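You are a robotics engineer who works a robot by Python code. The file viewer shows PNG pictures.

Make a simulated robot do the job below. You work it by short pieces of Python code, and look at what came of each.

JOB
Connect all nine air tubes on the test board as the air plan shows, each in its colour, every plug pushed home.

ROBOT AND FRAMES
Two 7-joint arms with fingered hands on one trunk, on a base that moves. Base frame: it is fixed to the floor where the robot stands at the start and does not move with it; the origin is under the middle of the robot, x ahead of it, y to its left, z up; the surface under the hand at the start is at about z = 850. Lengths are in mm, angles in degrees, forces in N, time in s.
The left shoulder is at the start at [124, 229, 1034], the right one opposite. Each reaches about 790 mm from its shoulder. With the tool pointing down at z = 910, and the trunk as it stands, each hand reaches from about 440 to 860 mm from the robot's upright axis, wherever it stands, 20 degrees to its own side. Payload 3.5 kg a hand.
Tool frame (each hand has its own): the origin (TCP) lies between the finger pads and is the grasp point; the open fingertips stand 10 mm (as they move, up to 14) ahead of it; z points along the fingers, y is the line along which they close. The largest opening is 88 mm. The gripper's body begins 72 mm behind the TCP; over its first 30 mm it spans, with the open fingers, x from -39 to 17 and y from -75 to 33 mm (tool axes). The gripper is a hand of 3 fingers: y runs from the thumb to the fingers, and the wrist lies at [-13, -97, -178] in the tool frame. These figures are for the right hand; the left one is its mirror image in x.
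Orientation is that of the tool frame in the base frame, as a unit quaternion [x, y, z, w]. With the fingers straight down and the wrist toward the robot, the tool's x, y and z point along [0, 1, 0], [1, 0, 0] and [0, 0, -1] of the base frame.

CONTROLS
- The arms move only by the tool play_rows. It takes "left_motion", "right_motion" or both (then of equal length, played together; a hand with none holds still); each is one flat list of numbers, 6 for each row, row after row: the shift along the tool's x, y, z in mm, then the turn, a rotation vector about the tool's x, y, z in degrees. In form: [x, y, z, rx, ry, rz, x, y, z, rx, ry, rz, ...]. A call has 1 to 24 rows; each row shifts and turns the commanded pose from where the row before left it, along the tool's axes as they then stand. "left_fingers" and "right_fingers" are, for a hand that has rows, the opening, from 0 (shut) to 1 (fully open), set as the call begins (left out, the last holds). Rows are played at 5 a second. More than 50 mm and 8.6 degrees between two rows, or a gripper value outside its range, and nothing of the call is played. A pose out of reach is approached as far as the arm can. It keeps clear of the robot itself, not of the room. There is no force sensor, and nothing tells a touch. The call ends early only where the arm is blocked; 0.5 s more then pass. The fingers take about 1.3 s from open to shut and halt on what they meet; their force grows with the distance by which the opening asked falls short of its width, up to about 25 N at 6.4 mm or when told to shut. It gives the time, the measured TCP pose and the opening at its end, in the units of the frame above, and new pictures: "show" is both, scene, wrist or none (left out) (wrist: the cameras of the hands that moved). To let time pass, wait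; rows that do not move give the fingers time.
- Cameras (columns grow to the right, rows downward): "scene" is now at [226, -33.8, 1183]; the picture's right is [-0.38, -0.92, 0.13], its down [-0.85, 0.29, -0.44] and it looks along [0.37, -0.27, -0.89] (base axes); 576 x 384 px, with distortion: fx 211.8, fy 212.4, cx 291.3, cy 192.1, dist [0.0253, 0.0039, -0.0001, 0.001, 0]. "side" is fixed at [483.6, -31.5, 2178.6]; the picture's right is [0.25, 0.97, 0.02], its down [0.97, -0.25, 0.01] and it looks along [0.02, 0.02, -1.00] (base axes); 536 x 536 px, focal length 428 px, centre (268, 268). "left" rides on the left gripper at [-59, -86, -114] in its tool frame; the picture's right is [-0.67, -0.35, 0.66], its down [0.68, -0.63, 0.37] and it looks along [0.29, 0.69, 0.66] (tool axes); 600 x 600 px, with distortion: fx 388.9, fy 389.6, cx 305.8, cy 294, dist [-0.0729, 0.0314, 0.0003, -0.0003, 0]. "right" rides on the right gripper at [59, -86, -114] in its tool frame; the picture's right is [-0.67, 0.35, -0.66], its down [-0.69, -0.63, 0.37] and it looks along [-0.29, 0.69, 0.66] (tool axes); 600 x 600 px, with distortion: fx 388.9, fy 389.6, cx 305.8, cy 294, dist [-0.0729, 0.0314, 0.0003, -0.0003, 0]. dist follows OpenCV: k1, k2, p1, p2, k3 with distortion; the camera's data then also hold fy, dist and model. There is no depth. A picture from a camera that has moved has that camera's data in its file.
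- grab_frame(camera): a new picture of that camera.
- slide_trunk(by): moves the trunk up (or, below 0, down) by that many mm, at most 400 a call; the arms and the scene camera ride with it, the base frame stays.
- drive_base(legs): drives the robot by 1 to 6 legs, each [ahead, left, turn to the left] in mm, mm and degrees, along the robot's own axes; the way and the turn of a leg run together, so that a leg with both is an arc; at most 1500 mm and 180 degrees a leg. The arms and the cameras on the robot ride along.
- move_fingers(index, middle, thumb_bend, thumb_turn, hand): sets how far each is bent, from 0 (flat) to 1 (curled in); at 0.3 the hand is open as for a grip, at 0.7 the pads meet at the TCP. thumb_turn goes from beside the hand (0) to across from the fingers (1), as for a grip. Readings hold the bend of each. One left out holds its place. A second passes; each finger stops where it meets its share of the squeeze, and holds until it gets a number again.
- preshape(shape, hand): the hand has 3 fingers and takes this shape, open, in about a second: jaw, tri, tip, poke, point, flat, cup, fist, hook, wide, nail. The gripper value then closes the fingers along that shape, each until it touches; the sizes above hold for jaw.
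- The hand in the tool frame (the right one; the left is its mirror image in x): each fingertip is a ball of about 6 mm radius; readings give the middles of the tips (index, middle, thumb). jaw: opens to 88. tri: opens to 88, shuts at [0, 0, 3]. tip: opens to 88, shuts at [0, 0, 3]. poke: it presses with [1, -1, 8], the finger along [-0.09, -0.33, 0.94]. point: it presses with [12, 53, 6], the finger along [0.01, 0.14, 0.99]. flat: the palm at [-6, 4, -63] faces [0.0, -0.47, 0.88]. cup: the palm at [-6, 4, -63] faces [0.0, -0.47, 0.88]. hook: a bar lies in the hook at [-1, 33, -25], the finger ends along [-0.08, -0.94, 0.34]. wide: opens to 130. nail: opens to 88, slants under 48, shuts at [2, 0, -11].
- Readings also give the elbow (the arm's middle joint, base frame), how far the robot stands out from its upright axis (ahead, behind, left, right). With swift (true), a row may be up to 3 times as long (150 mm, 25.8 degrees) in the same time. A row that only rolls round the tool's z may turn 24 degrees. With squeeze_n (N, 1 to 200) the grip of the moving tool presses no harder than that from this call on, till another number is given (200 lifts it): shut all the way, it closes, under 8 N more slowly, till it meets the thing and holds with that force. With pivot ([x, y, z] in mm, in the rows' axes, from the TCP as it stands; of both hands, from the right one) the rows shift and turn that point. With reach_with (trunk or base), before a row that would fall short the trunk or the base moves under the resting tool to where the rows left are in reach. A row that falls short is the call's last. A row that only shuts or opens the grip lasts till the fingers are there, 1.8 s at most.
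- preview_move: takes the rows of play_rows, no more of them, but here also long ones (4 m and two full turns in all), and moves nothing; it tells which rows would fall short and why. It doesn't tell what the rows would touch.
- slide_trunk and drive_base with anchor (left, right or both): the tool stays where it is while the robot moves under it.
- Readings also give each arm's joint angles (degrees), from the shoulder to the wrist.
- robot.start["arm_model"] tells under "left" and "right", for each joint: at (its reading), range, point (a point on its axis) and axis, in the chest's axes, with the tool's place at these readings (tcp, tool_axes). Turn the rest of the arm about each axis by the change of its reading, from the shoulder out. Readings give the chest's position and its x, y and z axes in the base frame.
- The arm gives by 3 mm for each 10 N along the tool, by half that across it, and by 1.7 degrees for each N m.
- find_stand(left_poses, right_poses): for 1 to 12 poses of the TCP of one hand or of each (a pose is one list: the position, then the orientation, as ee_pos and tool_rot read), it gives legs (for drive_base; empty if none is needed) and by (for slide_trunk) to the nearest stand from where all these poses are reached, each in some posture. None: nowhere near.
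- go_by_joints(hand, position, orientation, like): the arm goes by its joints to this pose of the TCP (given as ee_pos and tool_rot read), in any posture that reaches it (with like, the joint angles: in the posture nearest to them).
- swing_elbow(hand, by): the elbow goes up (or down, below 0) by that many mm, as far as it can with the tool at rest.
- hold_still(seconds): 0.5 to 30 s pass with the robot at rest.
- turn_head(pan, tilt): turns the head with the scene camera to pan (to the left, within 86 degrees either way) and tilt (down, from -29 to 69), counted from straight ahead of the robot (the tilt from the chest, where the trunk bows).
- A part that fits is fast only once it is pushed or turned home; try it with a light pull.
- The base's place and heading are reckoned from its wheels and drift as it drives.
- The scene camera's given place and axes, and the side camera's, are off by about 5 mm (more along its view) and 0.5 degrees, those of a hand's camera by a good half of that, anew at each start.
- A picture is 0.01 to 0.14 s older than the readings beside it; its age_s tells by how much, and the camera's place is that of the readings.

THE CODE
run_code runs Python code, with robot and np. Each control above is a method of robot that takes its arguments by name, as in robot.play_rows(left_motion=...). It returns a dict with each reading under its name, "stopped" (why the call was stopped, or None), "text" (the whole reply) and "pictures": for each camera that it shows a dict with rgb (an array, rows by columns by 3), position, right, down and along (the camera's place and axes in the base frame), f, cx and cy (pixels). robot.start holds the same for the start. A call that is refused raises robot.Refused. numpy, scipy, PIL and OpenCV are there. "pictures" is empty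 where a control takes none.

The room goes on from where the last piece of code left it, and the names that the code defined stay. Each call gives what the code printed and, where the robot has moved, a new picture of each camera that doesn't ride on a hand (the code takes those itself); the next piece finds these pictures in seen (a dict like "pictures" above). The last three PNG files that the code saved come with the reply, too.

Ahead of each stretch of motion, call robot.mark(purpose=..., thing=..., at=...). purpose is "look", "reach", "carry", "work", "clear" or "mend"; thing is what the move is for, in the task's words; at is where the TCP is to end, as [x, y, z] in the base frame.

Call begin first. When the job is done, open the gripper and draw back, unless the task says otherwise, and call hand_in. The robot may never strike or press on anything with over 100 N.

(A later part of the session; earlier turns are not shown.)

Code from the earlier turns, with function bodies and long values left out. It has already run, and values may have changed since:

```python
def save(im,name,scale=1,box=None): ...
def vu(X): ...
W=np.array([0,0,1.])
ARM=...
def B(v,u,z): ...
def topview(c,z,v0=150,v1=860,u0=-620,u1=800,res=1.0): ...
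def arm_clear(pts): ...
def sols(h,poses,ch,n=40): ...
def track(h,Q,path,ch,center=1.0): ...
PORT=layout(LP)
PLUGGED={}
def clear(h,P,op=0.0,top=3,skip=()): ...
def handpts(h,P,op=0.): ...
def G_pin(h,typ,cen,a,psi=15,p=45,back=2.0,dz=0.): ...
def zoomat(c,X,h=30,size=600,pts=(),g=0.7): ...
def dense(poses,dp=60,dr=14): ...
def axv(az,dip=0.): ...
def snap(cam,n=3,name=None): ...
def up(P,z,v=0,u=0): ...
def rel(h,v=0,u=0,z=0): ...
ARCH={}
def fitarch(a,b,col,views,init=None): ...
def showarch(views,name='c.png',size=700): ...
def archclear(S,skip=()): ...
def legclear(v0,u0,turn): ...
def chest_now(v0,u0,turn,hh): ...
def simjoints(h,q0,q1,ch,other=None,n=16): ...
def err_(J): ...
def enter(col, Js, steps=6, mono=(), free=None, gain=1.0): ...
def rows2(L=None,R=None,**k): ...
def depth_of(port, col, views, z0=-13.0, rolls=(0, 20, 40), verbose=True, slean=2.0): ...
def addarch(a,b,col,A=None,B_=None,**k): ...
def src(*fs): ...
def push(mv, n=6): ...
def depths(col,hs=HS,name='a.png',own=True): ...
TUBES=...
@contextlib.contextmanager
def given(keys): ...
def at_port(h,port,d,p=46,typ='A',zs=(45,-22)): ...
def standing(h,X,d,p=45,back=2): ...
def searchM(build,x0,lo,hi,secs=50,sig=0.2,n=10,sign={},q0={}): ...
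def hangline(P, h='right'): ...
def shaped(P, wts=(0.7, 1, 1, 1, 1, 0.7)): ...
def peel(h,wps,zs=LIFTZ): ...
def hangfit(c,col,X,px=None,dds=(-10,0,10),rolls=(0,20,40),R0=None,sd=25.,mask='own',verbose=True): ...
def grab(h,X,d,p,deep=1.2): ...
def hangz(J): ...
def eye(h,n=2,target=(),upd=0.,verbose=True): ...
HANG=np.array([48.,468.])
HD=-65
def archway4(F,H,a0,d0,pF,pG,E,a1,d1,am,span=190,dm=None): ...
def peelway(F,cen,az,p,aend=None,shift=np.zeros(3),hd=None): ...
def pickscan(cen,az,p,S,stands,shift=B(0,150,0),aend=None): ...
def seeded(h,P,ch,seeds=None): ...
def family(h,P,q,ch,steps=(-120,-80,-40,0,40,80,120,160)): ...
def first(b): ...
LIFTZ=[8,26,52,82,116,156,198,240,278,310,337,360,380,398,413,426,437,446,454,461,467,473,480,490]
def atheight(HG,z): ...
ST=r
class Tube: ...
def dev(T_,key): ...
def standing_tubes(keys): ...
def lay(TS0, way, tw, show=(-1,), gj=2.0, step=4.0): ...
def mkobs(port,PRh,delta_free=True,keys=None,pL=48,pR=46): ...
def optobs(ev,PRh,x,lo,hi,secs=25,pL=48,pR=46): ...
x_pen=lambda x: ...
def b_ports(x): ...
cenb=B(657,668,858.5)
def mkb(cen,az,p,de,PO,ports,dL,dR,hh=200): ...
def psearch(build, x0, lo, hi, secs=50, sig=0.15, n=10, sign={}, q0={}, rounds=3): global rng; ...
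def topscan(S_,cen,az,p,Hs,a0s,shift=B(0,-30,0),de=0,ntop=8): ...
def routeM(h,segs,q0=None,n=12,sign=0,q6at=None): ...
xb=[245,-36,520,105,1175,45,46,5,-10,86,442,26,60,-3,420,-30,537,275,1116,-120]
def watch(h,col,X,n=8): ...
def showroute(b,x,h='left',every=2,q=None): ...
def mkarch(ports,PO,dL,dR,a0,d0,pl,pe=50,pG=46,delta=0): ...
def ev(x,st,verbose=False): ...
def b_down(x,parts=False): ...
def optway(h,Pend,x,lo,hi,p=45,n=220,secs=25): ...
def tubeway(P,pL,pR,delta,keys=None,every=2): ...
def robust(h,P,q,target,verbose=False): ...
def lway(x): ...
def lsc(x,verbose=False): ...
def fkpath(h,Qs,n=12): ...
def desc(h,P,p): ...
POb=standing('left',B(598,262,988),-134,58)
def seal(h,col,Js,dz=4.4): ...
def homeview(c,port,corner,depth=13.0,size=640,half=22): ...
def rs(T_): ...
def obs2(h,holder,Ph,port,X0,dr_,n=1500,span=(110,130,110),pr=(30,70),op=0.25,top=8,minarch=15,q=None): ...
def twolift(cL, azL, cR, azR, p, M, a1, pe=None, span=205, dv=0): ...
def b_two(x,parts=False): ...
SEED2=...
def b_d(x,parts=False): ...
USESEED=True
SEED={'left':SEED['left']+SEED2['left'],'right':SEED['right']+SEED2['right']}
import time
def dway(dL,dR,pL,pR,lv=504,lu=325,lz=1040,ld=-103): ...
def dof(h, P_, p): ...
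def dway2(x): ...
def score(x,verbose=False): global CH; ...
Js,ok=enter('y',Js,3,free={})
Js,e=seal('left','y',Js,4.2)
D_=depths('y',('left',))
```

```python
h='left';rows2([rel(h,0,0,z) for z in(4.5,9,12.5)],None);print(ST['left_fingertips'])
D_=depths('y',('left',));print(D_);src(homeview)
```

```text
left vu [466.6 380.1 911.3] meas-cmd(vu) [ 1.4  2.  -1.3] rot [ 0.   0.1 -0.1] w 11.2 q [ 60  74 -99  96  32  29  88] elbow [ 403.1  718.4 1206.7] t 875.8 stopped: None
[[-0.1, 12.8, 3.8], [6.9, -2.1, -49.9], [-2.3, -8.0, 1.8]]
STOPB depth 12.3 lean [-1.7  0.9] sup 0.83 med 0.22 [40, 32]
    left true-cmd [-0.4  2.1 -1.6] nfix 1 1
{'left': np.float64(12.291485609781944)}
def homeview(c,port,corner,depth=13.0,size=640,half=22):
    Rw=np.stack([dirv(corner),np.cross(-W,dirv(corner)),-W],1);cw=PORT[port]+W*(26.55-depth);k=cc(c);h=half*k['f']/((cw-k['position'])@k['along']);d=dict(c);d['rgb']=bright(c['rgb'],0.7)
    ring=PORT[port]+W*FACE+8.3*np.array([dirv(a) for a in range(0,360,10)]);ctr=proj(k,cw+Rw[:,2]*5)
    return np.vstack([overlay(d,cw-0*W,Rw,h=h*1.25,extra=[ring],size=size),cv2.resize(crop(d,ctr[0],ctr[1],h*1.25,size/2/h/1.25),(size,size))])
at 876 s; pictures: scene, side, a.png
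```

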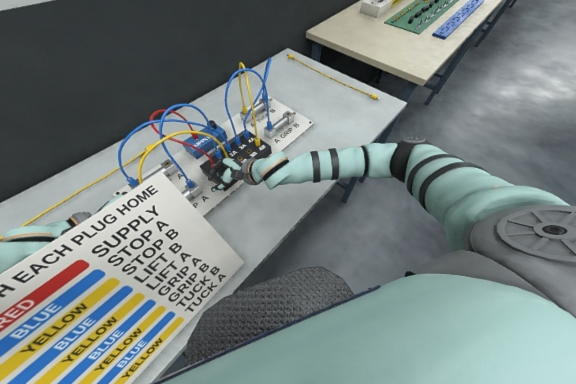

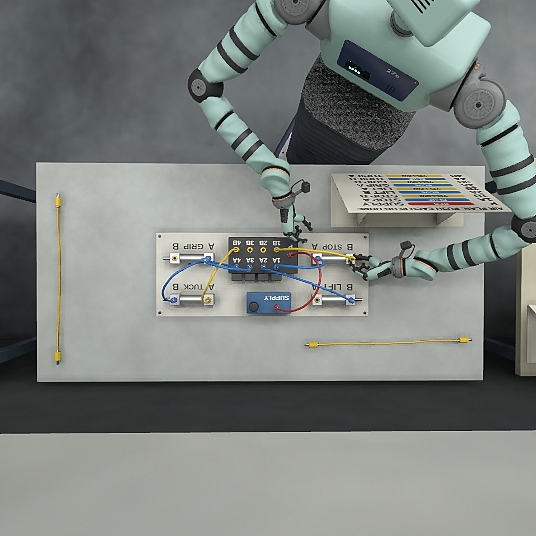

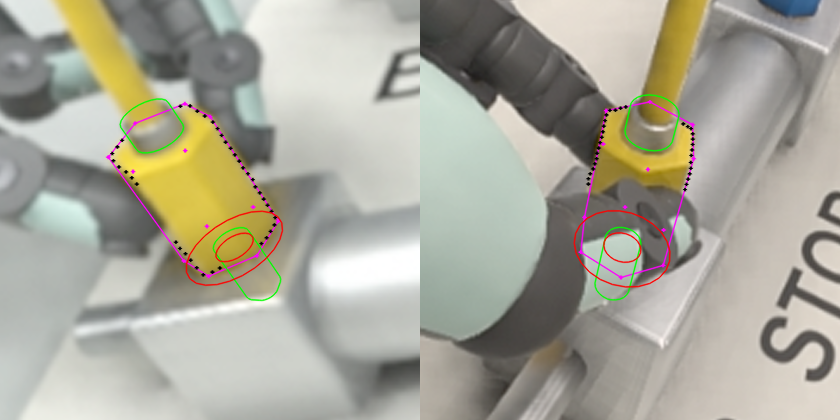

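```python
c=eye('right',6,('STOPB',));
a=zoomat(c,PORT['STOPB']+W*8,h=28,size=640,g=0.9);b=zoomat(c,PORT['STOPA']+W*8,h=40,size=640,g=0.9)
save(np.hstack([a,b]),'a.png');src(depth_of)
```

```text
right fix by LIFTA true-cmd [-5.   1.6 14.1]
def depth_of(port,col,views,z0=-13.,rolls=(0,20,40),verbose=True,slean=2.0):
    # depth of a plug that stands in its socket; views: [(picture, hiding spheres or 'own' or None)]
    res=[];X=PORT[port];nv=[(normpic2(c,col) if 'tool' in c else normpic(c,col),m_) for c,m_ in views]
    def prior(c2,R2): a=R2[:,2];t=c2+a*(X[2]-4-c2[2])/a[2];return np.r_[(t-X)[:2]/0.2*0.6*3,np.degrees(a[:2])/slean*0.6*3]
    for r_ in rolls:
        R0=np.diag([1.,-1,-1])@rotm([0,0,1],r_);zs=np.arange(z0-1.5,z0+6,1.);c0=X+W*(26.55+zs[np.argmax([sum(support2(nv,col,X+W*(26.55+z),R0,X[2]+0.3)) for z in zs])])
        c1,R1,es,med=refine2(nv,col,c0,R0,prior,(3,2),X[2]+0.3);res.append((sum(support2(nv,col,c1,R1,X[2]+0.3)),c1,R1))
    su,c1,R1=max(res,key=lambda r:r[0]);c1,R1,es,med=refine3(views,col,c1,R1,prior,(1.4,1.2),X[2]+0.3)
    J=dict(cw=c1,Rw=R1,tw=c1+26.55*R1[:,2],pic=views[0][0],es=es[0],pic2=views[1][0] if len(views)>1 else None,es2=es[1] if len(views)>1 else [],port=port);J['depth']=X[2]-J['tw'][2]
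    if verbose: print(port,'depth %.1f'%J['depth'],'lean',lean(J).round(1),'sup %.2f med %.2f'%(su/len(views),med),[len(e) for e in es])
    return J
at 876 s; pictures: a.png
```

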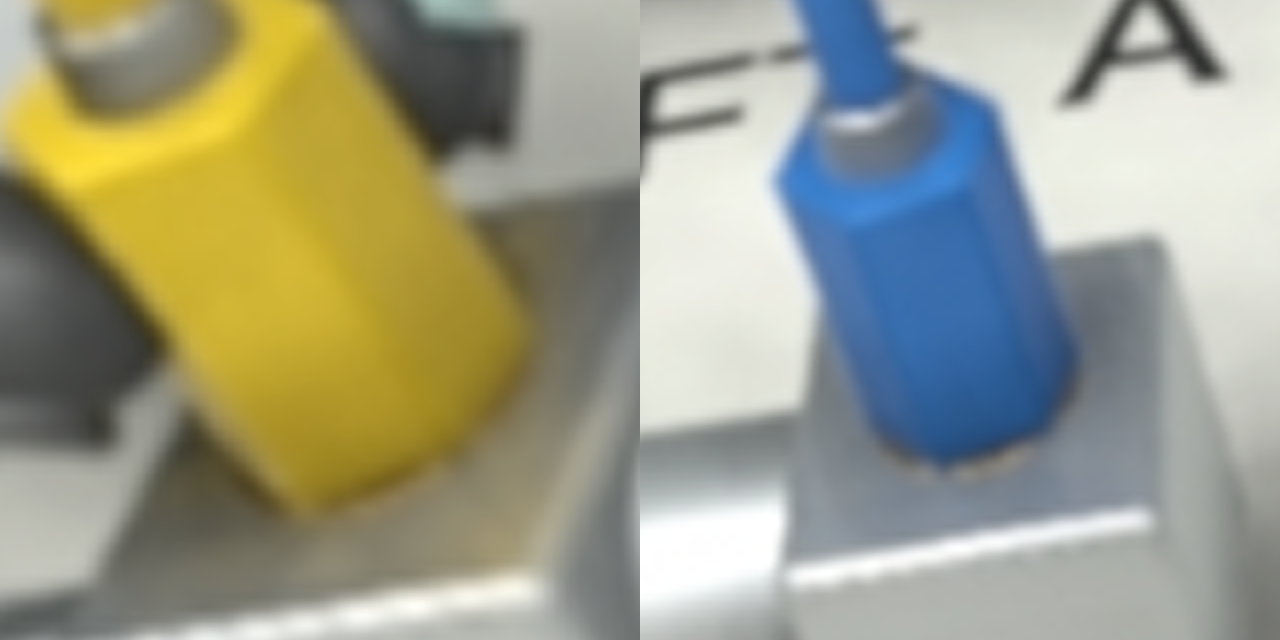

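```python
PLUGGED['STOPB']='y'
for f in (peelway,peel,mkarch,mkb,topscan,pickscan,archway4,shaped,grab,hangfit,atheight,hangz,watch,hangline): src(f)
```

```text
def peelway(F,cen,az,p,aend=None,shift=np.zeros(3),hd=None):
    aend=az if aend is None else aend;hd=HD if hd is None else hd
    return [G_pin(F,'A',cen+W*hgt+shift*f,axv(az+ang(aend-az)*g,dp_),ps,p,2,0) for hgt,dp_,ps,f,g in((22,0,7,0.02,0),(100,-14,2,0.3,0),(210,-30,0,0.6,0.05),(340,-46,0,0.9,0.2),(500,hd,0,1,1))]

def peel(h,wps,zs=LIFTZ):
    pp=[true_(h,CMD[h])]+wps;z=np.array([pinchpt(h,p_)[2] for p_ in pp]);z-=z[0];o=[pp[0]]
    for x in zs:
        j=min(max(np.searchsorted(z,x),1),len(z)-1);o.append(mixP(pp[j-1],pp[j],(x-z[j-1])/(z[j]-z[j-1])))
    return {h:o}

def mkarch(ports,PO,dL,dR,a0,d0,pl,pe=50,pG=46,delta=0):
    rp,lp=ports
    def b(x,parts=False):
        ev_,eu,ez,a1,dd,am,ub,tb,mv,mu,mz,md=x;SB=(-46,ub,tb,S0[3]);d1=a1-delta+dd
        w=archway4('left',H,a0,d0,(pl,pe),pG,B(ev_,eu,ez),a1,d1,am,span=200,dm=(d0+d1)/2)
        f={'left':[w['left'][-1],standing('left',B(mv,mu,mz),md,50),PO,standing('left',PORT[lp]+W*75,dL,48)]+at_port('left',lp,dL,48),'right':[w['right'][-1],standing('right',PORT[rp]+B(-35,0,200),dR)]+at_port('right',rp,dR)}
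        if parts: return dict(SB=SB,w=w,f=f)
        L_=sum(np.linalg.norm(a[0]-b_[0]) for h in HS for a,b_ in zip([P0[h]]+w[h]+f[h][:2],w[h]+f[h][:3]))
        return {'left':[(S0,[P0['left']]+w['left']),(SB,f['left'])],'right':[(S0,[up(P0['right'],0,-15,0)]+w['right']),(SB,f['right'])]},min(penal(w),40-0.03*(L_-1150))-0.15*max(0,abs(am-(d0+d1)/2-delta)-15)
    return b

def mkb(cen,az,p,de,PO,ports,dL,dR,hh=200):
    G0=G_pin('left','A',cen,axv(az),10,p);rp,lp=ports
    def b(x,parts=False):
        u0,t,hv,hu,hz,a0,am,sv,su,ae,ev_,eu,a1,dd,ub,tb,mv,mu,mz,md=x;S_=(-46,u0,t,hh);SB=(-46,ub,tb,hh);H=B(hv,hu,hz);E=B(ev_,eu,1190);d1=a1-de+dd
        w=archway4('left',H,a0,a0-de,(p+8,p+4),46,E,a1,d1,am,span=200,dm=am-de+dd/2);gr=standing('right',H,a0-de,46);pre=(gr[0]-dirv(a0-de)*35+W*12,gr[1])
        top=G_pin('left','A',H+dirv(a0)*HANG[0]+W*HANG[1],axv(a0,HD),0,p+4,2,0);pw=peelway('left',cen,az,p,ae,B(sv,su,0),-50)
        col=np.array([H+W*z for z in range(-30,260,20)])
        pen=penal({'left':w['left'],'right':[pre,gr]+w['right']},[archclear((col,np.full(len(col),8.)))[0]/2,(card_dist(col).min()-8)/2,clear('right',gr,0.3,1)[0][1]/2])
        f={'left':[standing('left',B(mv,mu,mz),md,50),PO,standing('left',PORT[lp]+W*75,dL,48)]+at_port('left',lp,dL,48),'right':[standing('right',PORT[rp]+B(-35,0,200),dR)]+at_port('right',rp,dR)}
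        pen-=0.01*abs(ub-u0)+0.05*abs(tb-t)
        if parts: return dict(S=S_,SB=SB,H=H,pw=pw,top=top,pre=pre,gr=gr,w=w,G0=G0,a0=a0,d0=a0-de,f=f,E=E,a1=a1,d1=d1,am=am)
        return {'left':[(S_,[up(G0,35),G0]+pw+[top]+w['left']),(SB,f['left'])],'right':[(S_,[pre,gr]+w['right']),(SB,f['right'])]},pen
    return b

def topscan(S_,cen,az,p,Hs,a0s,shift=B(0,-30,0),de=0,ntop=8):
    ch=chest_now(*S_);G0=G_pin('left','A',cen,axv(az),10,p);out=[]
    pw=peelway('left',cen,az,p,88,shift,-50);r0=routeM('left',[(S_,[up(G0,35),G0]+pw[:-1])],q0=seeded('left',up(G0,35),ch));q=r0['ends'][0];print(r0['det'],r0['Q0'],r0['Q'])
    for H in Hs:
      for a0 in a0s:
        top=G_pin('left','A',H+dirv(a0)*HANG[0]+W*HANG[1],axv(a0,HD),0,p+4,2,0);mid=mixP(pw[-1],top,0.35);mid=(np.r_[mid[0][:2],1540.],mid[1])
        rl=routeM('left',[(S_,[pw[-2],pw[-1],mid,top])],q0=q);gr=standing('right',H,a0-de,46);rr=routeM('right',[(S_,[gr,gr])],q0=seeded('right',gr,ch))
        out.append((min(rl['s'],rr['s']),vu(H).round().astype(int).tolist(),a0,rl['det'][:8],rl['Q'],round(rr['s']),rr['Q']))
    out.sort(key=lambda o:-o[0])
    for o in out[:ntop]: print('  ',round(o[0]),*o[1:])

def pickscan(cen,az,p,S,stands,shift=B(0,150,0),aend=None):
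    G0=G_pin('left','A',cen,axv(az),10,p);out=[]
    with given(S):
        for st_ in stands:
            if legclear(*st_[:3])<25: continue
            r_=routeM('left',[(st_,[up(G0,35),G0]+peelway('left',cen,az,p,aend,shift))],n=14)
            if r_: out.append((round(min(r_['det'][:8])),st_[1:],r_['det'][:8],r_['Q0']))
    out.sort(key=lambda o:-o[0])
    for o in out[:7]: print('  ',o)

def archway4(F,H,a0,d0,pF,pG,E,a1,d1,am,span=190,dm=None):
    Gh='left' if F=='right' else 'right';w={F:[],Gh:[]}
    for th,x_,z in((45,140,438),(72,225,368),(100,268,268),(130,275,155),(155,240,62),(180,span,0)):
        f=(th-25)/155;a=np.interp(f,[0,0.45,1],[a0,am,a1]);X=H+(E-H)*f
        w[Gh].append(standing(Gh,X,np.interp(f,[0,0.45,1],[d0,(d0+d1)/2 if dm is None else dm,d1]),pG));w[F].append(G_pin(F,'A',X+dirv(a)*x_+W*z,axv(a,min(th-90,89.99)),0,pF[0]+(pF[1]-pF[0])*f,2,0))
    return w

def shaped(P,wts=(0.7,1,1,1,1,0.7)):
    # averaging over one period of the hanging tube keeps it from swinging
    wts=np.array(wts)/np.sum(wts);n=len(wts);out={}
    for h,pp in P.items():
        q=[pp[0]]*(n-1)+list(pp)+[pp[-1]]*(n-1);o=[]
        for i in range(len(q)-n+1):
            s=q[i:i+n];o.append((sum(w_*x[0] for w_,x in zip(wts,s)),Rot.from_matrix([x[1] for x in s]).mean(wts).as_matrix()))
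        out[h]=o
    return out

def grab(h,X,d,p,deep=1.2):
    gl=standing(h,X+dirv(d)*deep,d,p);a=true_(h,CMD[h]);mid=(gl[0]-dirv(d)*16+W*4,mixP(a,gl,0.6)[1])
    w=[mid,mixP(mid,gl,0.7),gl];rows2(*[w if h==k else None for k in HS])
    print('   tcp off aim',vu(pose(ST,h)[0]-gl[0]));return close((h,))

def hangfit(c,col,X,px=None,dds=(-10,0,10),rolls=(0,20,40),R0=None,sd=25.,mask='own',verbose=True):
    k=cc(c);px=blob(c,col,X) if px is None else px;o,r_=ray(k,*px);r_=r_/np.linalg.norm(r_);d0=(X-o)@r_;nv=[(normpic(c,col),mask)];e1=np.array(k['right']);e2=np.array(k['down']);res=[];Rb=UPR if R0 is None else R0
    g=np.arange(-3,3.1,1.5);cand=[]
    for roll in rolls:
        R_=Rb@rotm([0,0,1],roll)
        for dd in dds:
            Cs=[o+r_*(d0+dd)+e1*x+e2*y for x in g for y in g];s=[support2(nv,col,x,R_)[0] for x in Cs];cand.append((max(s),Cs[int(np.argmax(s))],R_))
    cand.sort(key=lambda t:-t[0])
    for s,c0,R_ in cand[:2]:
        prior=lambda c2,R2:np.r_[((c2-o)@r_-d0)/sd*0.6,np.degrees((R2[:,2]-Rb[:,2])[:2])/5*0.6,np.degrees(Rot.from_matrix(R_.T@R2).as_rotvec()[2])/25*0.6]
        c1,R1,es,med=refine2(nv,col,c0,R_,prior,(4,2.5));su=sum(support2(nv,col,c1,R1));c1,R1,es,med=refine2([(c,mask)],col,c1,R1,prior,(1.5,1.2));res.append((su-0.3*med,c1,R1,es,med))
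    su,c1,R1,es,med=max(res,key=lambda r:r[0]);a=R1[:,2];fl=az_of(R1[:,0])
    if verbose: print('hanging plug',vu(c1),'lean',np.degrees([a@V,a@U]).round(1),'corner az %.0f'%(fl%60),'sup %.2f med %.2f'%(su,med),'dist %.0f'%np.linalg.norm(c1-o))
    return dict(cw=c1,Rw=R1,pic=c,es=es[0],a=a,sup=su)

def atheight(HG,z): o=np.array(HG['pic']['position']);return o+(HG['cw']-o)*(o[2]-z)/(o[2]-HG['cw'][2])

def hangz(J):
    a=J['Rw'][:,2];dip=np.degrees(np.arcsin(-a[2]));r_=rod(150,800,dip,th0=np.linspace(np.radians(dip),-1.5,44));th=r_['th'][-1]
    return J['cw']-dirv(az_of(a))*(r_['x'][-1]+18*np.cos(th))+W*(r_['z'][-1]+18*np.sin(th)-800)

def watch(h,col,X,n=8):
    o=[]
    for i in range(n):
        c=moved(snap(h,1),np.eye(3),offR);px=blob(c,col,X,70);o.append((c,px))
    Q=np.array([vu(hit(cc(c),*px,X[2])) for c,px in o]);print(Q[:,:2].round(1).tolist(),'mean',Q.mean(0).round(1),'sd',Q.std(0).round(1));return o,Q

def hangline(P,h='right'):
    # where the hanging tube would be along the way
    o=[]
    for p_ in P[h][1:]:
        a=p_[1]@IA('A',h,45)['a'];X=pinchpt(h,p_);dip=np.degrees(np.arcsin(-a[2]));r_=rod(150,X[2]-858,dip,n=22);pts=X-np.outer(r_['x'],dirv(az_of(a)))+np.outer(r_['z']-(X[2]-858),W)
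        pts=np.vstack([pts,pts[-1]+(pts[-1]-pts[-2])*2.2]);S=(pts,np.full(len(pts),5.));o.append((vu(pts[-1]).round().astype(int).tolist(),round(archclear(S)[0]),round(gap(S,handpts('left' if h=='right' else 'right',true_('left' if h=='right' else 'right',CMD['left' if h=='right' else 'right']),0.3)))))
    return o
at 876 s; pictures: none, as the robot has not moved
```

```python
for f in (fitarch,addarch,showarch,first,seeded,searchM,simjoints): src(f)
print('xb',np.round(xb));print('cenb',vu(cenb),'HANG',HANG,'HD',HD,'LIFTZ',LIFTZ);print('SEED',SEED,'SEED2',SEED2,USESEED);print('POb',vu(POb[0]))
print(TUBES if len(str(TUBES))<1500 else TUBES.keys())
```

```text
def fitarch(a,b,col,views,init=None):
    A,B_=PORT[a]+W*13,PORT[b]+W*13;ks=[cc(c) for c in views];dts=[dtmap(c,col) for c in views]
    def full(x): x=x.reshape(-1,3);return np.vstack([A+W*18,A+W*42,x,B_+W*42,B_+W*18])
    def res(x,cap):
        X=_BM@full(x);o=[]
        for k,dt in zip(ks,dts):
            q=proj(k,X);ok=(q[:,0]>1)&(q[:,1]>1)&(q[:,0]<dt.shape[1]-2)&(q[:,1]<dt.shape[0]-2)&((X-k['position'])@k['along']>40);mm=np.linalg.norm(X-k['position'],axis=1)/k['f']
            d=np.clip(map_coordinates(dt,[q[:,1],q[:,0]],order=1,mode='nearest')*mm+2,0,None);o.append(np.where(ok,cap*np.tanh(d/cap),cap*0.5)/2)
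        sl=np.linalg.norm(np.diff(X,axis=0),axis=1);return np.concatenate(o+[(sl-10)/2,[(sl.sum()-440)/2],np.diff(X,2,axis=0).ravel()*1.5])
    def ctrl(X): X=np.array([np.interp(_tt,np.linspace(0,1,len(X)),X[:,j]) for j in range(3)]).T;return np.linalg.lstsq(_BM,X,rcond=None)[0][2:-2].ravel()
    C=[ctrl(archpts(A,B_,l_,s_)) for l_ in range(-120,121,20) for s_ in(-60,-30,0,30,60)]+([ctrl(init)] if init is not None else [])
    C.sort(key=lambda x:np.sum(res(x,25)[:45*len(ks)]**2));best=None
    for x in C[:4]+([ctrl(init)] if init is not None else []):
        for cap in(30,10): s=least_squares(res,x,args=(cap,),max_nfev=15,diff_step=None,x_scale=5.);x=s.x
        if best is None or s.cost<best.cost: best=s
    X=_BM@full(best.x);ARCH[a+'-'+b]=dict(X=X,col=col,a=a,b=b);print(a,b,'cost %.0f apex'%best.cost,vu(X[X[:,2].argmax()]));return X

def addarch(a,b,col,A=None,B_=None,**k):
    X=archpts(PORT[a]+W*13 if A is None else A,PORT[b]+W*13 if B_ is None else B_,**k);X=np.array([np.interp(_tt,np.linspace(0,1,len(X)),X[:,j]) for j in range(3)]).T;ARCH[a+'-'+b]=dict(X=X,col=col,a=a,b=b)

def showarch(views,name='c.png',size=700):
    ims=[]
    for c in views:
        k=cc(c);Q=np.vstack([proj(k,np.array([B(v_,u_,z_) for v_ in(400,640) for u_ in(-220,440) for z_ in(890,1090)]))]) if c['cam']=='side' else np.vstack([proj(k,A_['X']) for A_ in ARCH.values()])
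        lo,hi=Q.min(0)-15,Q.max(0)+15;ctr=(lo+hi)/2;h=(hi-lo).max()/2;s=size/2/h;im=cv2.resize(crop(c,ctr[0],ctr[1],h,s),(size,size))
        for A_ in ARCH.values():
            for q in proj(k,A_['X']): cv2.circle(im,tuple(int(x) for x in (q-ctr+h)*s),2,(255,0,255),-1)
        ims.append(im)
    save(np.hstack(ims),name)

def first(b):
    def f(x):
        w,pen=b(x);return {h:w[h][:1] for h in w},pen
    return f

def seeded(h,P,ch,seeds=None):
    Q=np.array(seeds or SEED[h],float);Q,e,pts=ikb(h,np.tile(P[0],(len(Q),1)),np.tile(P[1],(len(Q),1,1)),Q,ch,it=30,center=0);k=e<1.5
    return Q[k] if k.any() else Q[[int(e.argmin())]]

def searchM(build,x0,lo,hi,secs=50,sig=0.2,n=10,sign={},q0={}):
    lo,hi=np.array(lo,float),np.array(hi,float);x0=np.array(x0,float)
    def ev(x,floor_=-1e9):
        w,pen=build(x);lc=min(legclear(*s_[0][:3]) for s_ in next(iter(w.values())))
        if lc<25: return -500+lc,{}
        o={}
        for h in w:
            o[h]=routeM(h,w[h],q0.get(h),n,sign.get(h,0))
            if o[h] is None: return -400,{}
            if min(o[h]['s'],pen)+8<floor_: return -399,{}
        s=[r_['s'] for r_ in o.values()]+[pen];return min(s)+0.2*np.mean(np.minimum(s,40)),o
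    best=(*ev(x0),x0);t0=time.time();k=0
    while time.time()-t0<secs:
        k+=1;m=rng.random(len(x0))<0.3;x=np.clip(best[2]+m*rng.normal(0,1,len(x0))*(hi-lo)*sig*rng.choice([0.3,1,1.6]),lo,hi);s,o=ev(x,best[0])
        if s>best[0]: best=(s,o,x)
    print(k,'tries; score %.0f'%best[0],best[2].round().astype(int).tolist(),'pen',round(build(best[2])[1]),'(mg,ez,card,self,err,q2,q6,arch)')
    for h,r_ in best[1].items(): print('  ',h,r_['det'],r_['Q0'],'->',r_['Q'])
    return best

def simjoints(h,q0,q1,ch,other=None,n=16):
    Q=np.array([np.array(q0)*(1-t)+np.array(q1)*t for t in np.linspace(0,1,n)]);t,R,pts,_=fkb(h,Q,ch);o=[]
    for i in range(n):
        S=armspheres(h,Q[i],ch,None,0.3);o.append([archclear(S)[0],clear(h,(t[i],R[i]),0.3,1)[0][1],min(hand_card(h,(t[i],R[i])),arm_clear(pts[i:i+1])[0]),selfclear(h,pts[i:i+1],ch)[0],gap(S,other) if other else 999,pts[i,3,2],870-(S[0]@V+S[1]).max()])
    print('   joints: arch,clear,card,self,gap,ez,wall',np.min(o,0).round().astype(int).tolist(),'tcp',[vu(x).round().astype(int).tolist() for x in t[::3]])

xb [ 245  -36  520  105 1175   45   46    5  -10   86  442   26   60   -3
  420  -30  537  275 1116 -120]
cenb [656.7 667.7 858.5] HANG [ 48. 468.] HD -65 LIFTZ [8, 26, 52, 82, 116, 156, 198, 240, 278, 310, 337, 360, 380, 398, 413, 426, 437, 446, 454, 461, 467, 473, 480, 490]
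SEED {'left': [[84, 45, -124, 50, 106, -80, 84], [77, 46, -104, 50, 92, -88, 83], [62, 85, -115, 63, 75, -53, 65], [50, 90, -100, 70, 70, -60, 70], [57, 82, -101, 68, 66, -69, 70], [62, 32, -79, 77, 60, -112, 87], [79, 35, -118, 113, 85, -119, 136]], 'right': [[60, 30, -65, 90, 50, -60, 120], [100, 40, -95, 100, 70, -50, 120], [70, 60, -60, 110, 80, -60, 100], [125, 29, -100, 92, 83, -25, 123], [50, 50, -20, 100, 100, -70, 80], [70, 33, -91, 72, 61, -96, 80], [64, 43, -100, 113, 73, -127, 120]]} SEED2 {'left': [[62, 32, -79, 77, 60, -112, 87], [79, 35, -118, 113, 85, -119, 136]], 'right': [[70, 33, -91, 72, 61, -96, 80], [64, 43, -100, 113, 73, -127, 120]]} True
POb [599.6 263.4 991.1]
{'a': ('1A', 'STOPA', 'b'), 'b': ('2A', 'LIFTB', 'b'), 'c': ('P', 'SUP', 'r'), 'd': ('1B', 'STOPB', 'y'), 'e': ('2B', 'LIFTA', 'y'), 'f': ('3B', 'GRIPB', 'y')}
at 876 s; pictures: none, as the robot has not moved
```

```python
cs=snap('side',3);csn=snap('scene',3);cr=eye('right',2,verbose=False);cl=eye('left',2,verbose=False)
X0=ARCH['1B-STOPB']['X'];fitarch('1B','STOPB','y',[cs,csn,cr,cl],init=X0)
showarch([cs,csn],'a.png')
save(topview(cs,858,v0=600,v1=860,u0=180,u1=820,res=0.6),'b.png')
```

```text
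1B STOPB cost 309 apex [ 448.2  264.4 1087.2]
at 876 s; pictures: a.png, b.png
```

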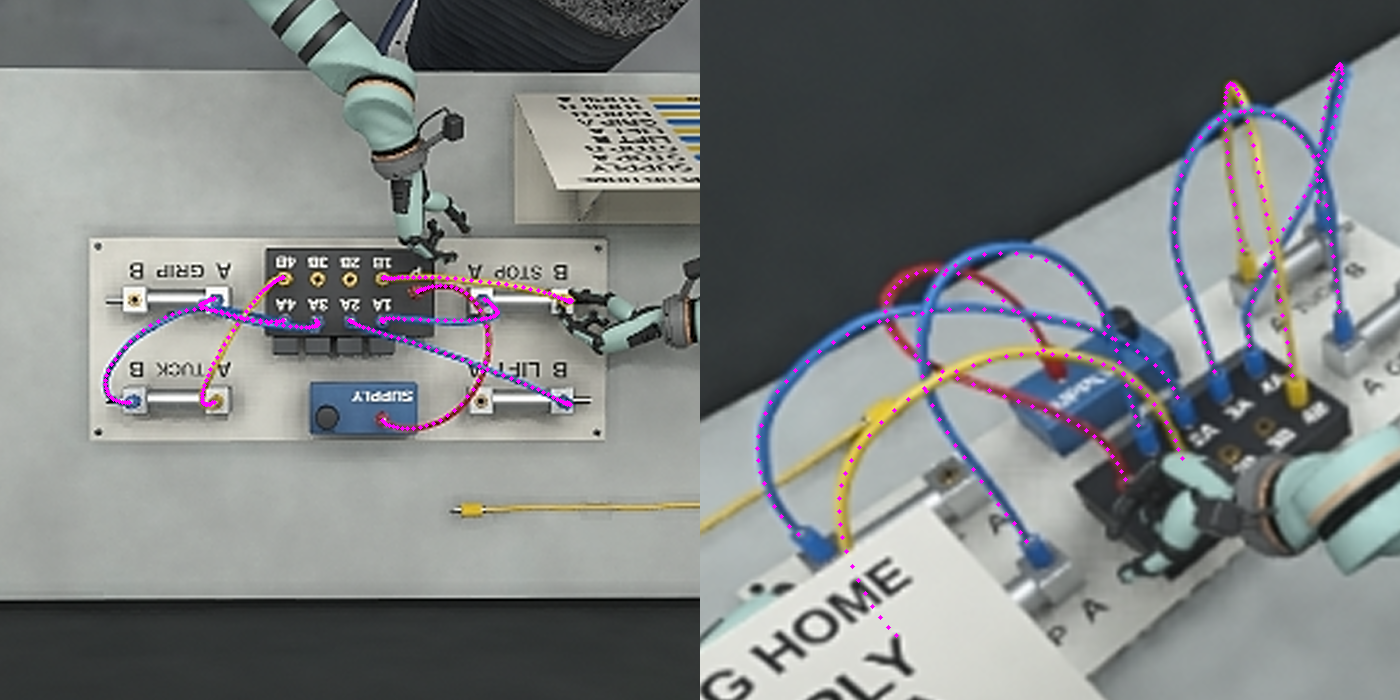

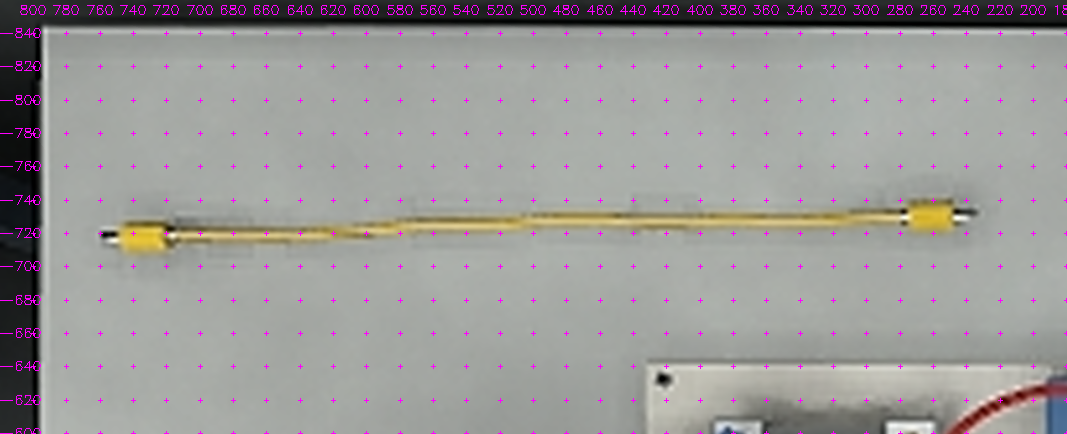

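```python
print(np.array([vu(x) for x in ARCH['P-SUP']['X'][::3]]).round().astype(int).tolist())
print(np.array([vu(x) for x in ARCH['2A-LIFTB']['X'][::3]]).round().astype(int).tolist())
print(np.array([vu(x) for x in ARCH['1A-STOPA']['X'][::3]]).round().astype(int).tolist())
for port in('LIFTA','2B'):
    col_=np.array([PORT[port]+W*z for z in range(10,260,10)]);print(port,[(round(float(np.linalg.norm(A_['X'][:,None]-col_[None],axis=2).min())),k) for k,A_ in ARCH.items()])
for dL in(-145,-155,-165,-175,175):
    print(dL,[(round(a[0]),a[1]) for a in [archclear(handpts('left',at_port('left','LIFTA',dL,48,zs=(z,))[0],0.15)) for z in(150,100,45,-13)]],clear('left',at_port('left','LIFTA',dL,48,zs=(-13,))[0],0.25,2))
for dR in(10,20,30,38,45,55):
    print(dR,[(round(a[0]),a[1]) for a in [archclear(handpts('right',at_port('right','2B',dR,46,zs=(z,))[0],0.15)) for z in(150,100,45,-13)]],clear('right',at_port('right','2B',dR,46,zs=(-13,))[0],0.23,3))
cene=B(717,737,858.5)
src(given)
```

```text
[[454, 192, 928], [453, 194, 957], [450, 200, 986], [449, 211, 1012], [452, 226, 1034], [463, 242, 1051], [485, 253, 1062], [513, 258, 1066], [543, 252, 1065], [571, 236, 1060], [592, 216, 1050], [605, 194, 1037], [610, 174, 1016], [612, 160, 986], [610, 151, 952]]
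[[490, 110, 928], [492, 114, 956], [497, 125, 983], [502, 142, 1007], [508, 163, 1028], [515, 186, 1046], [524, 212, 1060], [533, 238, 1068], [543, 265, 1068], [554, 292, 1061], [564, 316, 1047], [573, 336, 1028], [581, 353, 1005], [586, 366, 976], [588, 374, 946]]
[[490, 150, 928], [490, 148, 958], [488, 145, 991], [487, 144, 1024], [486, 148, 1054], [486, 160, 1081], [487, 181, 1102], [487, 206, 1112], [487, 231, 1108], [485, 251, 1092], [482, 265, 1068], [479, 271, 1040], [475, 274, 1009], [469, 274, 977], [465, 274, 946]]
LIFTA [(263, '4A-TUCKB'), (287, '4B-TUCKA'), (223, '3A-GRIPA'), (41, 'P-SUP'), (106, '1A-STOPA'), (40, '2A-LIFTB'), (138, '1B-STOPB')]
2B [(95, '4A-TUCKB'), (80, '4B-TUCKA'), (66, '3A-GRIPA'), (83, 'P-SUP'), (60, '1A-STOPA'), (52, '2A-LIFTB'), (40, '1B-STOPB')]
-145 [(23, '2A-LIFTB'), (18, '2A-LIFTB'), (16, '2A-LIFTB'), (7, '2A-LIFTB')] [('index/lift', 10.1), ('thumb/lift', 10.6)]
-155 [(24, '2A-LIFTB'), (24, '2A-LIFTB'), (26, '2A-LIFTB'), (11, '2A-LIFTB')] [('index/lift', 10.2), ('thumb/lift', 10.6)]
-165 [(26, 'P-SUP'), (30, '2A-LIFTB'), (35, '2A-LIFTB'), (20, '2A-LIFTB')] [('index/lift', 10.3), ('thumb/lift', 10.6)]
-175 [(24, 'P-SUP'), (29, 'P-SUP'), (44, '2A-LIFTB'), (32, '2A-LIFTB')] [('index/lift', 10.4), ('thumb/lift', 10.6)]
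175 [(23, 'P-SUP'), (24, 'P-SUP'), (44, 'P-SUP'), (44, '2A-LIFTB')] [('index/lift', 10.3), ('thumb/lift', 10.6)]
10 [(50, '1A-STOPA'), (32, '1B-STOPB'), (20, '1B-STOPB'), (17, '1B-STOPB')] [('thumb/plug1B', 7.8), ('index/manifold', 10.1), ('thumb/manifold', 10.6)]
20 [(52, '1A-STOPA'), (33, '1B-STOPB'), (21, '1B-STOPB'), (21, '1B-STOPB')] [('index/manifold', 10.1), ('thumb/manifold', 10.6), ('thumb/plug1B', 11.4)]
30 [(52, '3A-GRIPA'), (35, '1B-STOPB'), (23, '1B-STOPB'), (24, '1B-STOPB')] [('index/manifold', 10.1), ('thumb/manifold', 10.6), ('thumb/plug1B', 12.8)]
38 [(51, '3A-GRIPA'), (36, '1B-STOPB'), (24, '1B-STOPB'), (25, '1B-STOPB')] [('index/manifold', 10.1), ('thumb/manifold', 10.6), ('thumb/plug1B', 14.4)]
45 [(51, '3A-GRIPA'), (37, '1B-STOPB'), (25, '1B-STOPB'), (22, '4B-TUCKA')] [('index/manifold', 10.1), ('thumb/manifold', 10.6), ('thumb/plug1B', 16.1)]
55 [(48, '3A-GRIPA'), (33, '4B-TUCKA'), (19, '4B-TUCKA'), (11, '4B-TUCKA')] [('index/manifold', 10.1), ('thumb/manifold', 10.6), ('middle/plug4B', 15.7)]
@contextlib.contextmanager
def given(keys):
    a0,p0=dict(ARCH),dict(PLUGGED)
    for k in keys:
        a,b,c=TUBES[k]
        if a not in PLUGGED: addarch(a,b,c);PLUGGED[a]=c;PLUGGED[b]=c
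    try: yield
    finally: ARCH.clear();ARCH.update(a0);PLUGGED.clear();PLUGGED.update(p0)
at 876 s; pictures: none, as the robot has not moved
```

```python
t0=time.time()
G0=G_pin('left','A',cene,axv(91),10,50)
for hh in(200,150):
  for t in(-30,-38,-45,-52):
    row=[]
    for u0 in(300,340,380,420,460):
        st_=(-46,u0,t,hh);lc=legclear(*st_[:3]);ch=chest_now(*st_)
        r_=routeM('left',[(st_,[up(G0,35),G0]+peelway('left',cene,91,50,88,B(0,-30,0),-50)[:4])],q0=seeded('left',up(G0,35),ch))
        row.append((u0,lc,round(min(r_['det'][:8])),int(np.argmin(r_['det'][:8]))))
    print(hh,t,row)
print(time.time()-t0)
```

```text
200 -30 [(300, 242, -557, 4), (340, 206, 1, 2), (380, 170, 9, 2), (420, 134, 12, 2), (460, 98, 11, 2)]
200 -38 [(300, 240, 16, 2), (340, 210, 24, 2), (380, 177, 28, 2), (420, 144, 29, 2), (460, 111, 28, 2)]
200 -45 [(300, 237, 26, 2), (340, 207, 30, 4), (380, 176, 30, 4), (420, 146, 30, 4), (460, 116, 27, 6)]
200 -52 [(300, 223, 27, 0), (340, 196, 29, 0), (380, 169, 30, 4), (420, 143, 30, 4), (460, 116, 28, 6)]
150 -30 [(300, 242, 7, 2), (340, 206, 12, 2), (380, 170, 14, 2), (420, 134, 14, 2), (460, 98, 14, 2)]
150 -38 [(300, 240, 17, 2), (340, 210, 20, 2), (380, 177, 21, 2), (420, 144, 22, 2), (460, 111, 22, 2)]
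150 -45 [(300, 237, 21, 0), (340, 207, 23, 0), (380, 176, 25, 0), (420, 146, 26, 2), (460, 116, 24, 6)]
150 -52 [(300, 223, 19, 0), (340, 196, 21, 0), (380, 169, 25, 0), (420, 143, 28, 2), (460, 116, 27, 2)]
5.356679201126099
at 876 s; pictures: none, as the robot has not moved
```

```python
dLe,dRe=-165,36
POe=standing('left',PORT['LIFTA']+B(10,0,150),-150,50)
b_e=mkb(cene,91,50,0,POe,('2B','LIFTA'),dLe,dRe)
#      u0, t,  hv, hu, hz,  a0,am, sv, su, ae, ev, eu, a1, dd, ub, tb, mv, mu, mz, md
x0=[400,-43,480,190,1180,40,42,0,-30,86,440,110,50,-3,420,-38,585,280,1150,-140]
lo=[320,-55,400,60,1170,5,5,-60,-150,60,360,0,25,-25,300,-55,500,200,1100,-170]
hi=[470,-34,620,340,1210,85,85,40,30,110,520,220,75,25,520,-20,640,340,1220,-110]
be=psearch(b_e,x0,lo,hi,52,0.15)
```

```text
1 tries; score -1 [376, -50, 438, 108, 1185, 41, 37, 4, -1, 102, 405, 94, 65, -3, 405, -51, 602, 258, 1131, -156] pen 40 (mg,ez,card,self,err,q2,q6,arch)
   left [5, 98, 1, 77, 30, 15, -4, 42, 126] [30, 94, -79, 63, 75, -50, 59] -> [61, 37, 120, 18, 9, -123, -19]
   right [28, 84, 99, 92, 30, 14, 103, 105, 41] [123, 31, -104, 90, 75, -30, 137] -> [66, 7, -75, 63, 28, -38, 126]
at 876 s; pictures: none, as the robot has not moved
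```

```python
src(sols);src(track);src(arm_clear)
for dL in(-150,-160,-170):
  for st_ in((-46,250,-30,200),(-46,330,-30,200),(-46,420,-30,200),(-46,330,-45,200),(-46,420,-45,200),(-46,250,-45,200),(-46,330,-58,200),(-46,420,-45,100)):
    ch=chest_now(*st_);ps=at_port('left','LIFTA',dL,48);S=sols('left',[ps[0]],ch,14)[0];o=[]
    for s in S:
        T=track('left',s[0],dense(ps),ch);q_=T['Q'][0];o.append((round(min(T['mg'][0],T['card'][0]/1.5,30-10*T['err'][0],155-abs(q_[5]))),q_.round().astype(int).tolist(),round(T['mg'][0]),round(T['card'][0])))
    o.sort(reverse=True);print(dL,st_[1:],o[:2])
```

```text
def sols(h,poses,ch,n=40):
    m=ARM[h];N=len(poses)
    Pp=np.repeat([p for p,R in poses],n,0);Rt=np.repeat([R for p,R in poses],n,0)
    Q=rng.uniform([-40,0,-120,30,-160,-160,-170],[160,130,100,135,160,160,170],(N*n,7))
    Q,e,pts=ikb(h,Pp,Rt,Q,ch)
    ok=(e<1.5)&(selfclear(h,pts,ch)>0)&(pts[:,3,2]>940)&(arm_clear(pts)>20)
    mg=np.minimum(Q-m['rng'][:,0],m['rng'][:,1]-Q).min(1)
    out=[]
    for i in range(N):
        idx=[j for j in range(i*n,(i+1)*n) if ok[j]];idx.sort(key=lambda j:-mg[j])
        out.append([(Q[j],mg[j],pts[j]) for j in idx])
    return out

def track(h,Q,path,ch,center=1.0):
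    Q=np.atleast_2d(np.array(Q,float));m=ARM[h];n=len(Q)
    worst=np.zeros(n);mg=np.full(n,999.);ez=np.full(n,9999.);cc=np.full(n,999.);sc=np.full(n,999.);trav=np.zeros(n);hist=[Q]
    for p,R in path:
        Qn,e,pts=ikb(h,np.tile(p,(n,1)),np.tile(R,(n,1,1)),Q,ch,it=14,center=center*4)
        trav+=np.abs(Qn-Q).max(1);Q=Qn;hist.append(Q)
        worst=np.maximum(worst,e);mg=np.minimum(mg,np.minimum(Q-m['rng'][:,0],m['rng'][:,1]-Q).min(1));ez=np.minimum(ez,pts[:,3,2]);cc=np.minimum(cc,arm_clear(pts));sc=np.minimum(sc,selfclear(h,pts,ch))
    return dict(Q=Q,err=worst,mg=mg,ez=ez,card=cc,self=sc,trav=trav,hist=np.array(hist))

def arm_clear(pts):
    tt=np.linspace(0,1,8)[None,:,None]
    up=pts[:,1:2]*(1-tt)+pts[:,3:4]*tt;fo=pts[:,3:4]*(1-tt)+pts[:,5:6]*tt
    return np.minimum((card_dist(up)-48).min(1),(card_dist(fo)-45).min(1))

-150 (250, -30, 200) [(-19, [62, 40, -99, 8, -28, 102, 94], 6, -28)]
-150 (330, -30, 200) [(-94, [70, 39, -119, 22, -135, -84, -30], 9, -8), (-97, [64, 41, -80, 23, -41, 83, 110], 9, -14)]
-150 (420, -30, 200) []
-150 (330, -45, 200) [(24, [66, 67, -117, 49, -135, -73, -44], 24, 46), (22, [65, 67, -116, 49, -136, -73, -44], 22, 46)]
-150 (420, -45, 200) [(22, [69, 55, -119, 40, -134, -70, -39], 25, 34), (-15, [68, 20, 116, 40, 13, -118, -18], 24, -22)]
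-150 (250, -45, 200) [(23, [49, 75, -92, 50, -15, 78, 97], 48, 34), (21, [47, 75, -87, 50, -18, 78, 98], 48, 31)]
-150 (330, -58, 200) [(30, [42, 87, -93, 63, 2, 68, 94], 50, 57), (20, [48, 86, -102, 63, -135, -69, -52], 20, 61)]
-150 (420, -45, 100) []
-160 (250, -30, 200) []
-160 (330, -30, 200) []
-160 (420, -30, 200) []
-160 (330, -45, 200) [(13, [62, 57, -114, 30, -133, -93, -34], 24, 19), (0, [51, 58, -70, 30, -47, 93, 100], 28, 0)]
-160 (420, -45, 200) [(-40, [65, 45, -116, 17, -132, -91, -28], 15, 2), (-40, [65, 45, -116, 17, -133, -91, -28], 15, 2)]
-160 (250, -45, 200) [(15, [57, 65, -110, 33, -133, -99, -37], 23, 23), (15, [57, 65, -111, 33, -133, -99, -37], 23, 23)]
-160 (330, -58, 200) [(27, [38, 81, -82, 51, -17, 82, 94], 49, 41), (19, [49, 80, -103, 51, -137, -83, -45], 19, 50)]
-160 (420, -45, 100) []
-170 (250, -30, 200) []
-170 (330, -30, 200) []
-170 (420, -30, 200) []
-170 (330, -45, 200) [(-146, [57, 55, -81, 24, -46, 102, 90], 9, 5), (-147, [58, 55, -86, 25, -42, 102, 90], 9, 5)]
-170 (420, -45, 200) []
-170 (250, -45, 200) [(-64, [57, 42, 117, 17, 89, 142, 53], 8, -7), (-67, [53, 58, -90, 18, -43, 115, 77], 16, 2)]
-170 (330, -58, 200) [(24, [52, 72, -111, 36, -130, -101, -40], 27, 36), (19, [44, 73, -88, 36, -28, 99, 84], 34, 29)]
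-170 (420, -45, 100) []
at 876 s; pictures: none, as the robot has not moved
```

```python
SL=[[42,87,-93,63,2,68,94],[38,81,-82,51,-17,82,94],[60,80,-105,70,20,50,95]];SR=[[66,7,-75,63,28,-38,126],[55,39,-62,95,40,-38,113],[90,30,-90,80,50,-40,130],[40,30,-30,80,30,-60,120]]
def sc1(h,ps,ch,seeds):
    Q=seeded(h,ps[0],ch,seeds);T=track(h,Q,dense(ps),ch);H=T['hist'][1:]
    s=np.min([T['mg'],T['card']/1.5,30-10*T['err'],155-np.abs(H[:,:,5]).max(0),(H[:,:,1].min(0)+2)*1.6,T['self']/1.5+5,np.abs(H[-3:,:,5]).min(0)+3],0);i=int(s.argmax());return round(s[i]),T['Q'][i].round().astype(int).tolist(),round(T['card'][i])
out=[]
for hh in(200,260):
  for t in(-50,-57,-64,-71):
    for u0 in(240,290,340,390,440):
        st_=(-46,u0,t,hh);ch=chest_now(*st_);lc=legclear(*st_[:3])
        L_=sc1('left',at_port('left','LIFTA',-163,48,zs=(150,45,-22)),ch,SL);R_=sc1('right',at_port('right','2B',36,46,zs=(150,45,-22)),ch,SR)
        out.append((min(L_[0],R_[0]),st_[1:],lc,L_,R_))
out.sort(key=lambda o:-o[0])
for o in out[:14]: print(o)
```

```text
(9, (340, -50, 200), 200, (16, [56, 64, -99, 35, -20, 92, 91], 24), (9, [62, 3, -73, 69, 23, -49, 133], 170))
(9, (390, -50, 200), 165, (9, [58, 57, -99, 26, -21, 92, 95], 13), (16, [64, 8, -74, 66, 26, -42, 128], 170))
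(4, (440, -57, 200), 124, (20, [56, 64, -99, 35, -14, 84, 98], 30), (4, [72, 0, -81, 48, 39, -25, 114], 170))
(1, (290, -50, 200), 234, (19, [52, 69, -99, 37, -20, 95, 86], 28), (1, [60, -2, -74, 70, 20, -56, 138], 170))
(1, (390, -57, 200), 154, (25, [53, 71, -99, 43, -12, 84, 93], 38), (1, [69, -1, -78, 55, 30, -35, 123], 170))
(-4, (340, -57, 200), 184, (28, [50, 76, -100, 46, -11, 87, 88], 42), (-4, [66, -5, -77, 60, 25, -42, 129], 170))
(-9, (240, -50, 200), 232, (18, [48, 72, -99, 36, -21, 101, 80], 27), (-9, [59, -7, -76, 69, 18, -61, 142], 170))
(-11, (290, -57, 200), 215, (30, [46, 80, -101, 46, -11, 92, 82], 45), (-11, [65, -9, -78, 62, 22, -49, 135], 170))
(-15, (440, -50, 200), 130, (-15, [59, 44, -83, 8, -40, 99, 97], -9), (21, [67, 11, -76, 61, 31, -33, 122], 170))
(-16, (390, -64, 200), 138, (30, [41, 81, -90, 51, -10, 81, 92], 45), (-16, [74, -12, -83, 43, 38, -26, 115], 170))
(-18, (440, -64, 200), 113, (29, [51, 76, -100, 47, -5, 80, 94], 44), (-18, [79, -13, -92, 29, 68, -14, 90], 170))
(-19, (340, -64, 200), 163, (30, [43, 85, -102, 52, -3, 87, 82], 53), (-19, [71, -14, -81, 49, 29, -34, 124], 170))
(-20, (240, -57, 200), 245, (29, [41, 82, -101, 44, -12, 99, 75], 44), (-20, [63, -14, -79, 62, 20, -54, 140], 170))
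(-24, (290, -64, 200), 189, (30, [38, 87, -104, 52, -2, 93, 75], 54), (-24, [69, -17, -82, 53, 25, -41, 131], 170))
at 876 s; pictures: none, as the robot has not moved
```

```python
print(ARM['right']['rng'].tolist())
out=[]
for t in(-48,-51,-54,-57):
    for u0 in(340,380,420,450):
      for hh in(160,200,250):
        st_=(-46,u0,t,hh);ch=chest_now(*st_);lc=legclear(*st_[:3])
        L_=sc1('left',at_port('left','LIFTA',-157,48,zs=(100,45,-22)),ch,SL);R_=sc1('right',at_port('right','2B',45,46,zs=(100,45,-22)),ch,SR)
        out.append((min(L_[0],R_[0]),st_[1:],lc,L_,R_))
out.sort(key=lambda o:-o[0])
for o in out[:10]: print(o)
st_=out[0][1];ch=chest_now(-46,*st_);family('right',at_port('right','2B',45,46)[1],out[0][4][1],ch);family('left',at_port('left','LIFTA',-157,48)[1],out[0][3][1],ch)
```

```text
[[-66.0, 170.0], [-23.0, 147.0], [-147.0, 147.0], [2.0, 144.0], [-164.0, 164.0], [-164.0, 164.0], [-172.0, 172.0]]
(19, (420, -51, 200), 144, (20, [60, 62, -101, 39, -10, 76, 102], 29), (19, [72, 10, -84, 57, 43, -21, 110], 196))
(18, (380, -48, 200), 174, (18, [60, 61, -101, 38, -13, 80, 100], 27), (22, [67, 12, -79, 66, 32, -32, 120], 196))
(17, (340, -48, 200), 203, (21, [58, 67, -101, 42, -13, 81, 97], 32), (17, [65, 9, -77, 69, 29, -38, 125], 196))
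(17, (380, -54, 160), 166, (17, [63, 83, -102, 62, -7, 71, 101], 25), (18, [77, 9, -80, 70, 40, -36, 120], 196))
(16, (340, -51, 160), 198, (16, [63, 82, -102, 61, -10, 74, 99], 24), (19, [73, 10, -77, 76, 35, -45, 127], 196))
(16, (380, -51, 200), 171, (24, [58, 67, -101, 44, -10, 77, 99], 37), (16, [69, 8, -81, 62, 35, -29, 117], 196))
(15, (420, -57, 160), 136, (18, [63, 83, -103, 62, -4, 68, 103], 26), (15, [82, 7, -85, 61, 50, -25, 109], 196))
(15, (450, -57, 160), 118, (15, [65, 79, -102, 60, -5, 66, 106], 23), (16, [85, 8, -90, 56, 61, -18, 100], 196))
(14, (380, -51, 160), 171, (14, [65, 78, -102, 59, -10, 71, 103], 21), (24, [75, 13, -78, 74, 38, -39, 122], 196))
(14, (450, -51, 200), 123, (14, [61, 56, -102, 32, -11, 78, 104], 21), (20, [72, 10, -82, 52, 56, -18, 93], 196))
    -120 [ 45 -12 -20  56  37 -48  51] elbow z 1022 card 190
    -80 [ 53   0 -44  56  45 -39  70] elbow z 1043 card 196
    -40 [ 62   7 -66  57  47 -30  89] elbow z 1083 card 196
    0 [ 72  10 -84  57  43 -21 110] elbow z 1122 card 198
    40 [  81    9 -101   57   27  -15  141] elbow z 1161 card 196
    80 [  87    8 -111   57   10  -13  168] elbow z 1182 card 196
    120 [  87    8 -111   57   10  -13  168] elbow z 1182 card 196
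    160 [  87    8 -111   57   10  -13  168] elbow z 1182 card 196
    -120 [  37   39   17   38 -133  106  114] elbow z 1062 card -48
    -80 [ 37  50 -17  38 -92  90 120] elbow z 1088 card -32
    -40 [ 45  59 -56  39 -51  79 115] elbow z 1128 card -0
    0 [  60   62 -101   39  -10   76  102] elbow z 1167 card 30
    40 [  69   58 -130   39   14   81   93] elbow z 1182 card 41
    80 [  69   58 -130   39   14   81   93] elbow z 1182 card 41
    120 [  69   58 -130   39   14   81   93] elbow z 1182 card 41
    160 [  69   58 -130   39   14   81   93] elbow z 1182 card 41
at 876 s; pictures: none, as the robot has not moved
```

```python
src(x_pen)
Se=(-46,400,-51,200);che=chest_now(*Se);PRh=at_port('right','2B',42,46,zs=(2,))[0]
def x_pen(x):
    s=sc1('left',[standing('left',B(*x[:3]),x[3],x[4])]*2,che,SL+[[80,79,-113,100,34,25,97]])[0];return 0.5*max(0,22-s)
ev=mkobs('2B',PRh,pL=50,pR=46)
for x in([600,270,1060,-150,50,0],[620,200,1060,-160,50,0],[540,270,1150,-130,50,0]):
    xo=optobs(ev,PRh,x,[450,120,960,-175,50,-1],[680,340,1200,-100,50,1],16,50,46);print(sc1('left',[standing('left',B(*xo[:3]),xo[3],xo[4])]*2,che,SL+[[80,79,-113,100,34,25,97]]))
```

```text
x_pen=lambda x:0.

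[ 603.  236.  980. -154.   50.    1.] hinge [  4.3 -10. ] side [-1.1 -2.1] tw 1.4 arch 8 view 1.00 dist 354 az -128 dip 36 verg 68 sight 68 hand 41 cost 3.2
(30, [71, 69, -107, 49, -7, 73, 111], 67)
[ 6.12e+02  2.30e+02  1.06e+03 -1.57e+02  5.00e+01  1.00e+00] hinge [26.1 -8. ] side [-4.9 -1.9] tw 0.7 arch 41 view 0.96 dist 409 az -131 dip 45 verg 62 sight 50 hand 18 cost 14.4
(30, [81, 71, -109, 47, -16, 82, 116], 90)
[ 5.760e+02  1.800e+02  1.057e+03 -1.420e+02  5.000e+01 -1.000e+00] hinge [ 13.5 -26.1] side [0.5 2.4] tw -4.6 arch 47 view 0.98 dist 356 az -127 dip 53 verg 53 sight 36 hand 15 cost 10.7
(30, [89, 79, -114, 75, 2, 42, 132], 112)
at 876 s; pictures: none, as the robot has not moved
```

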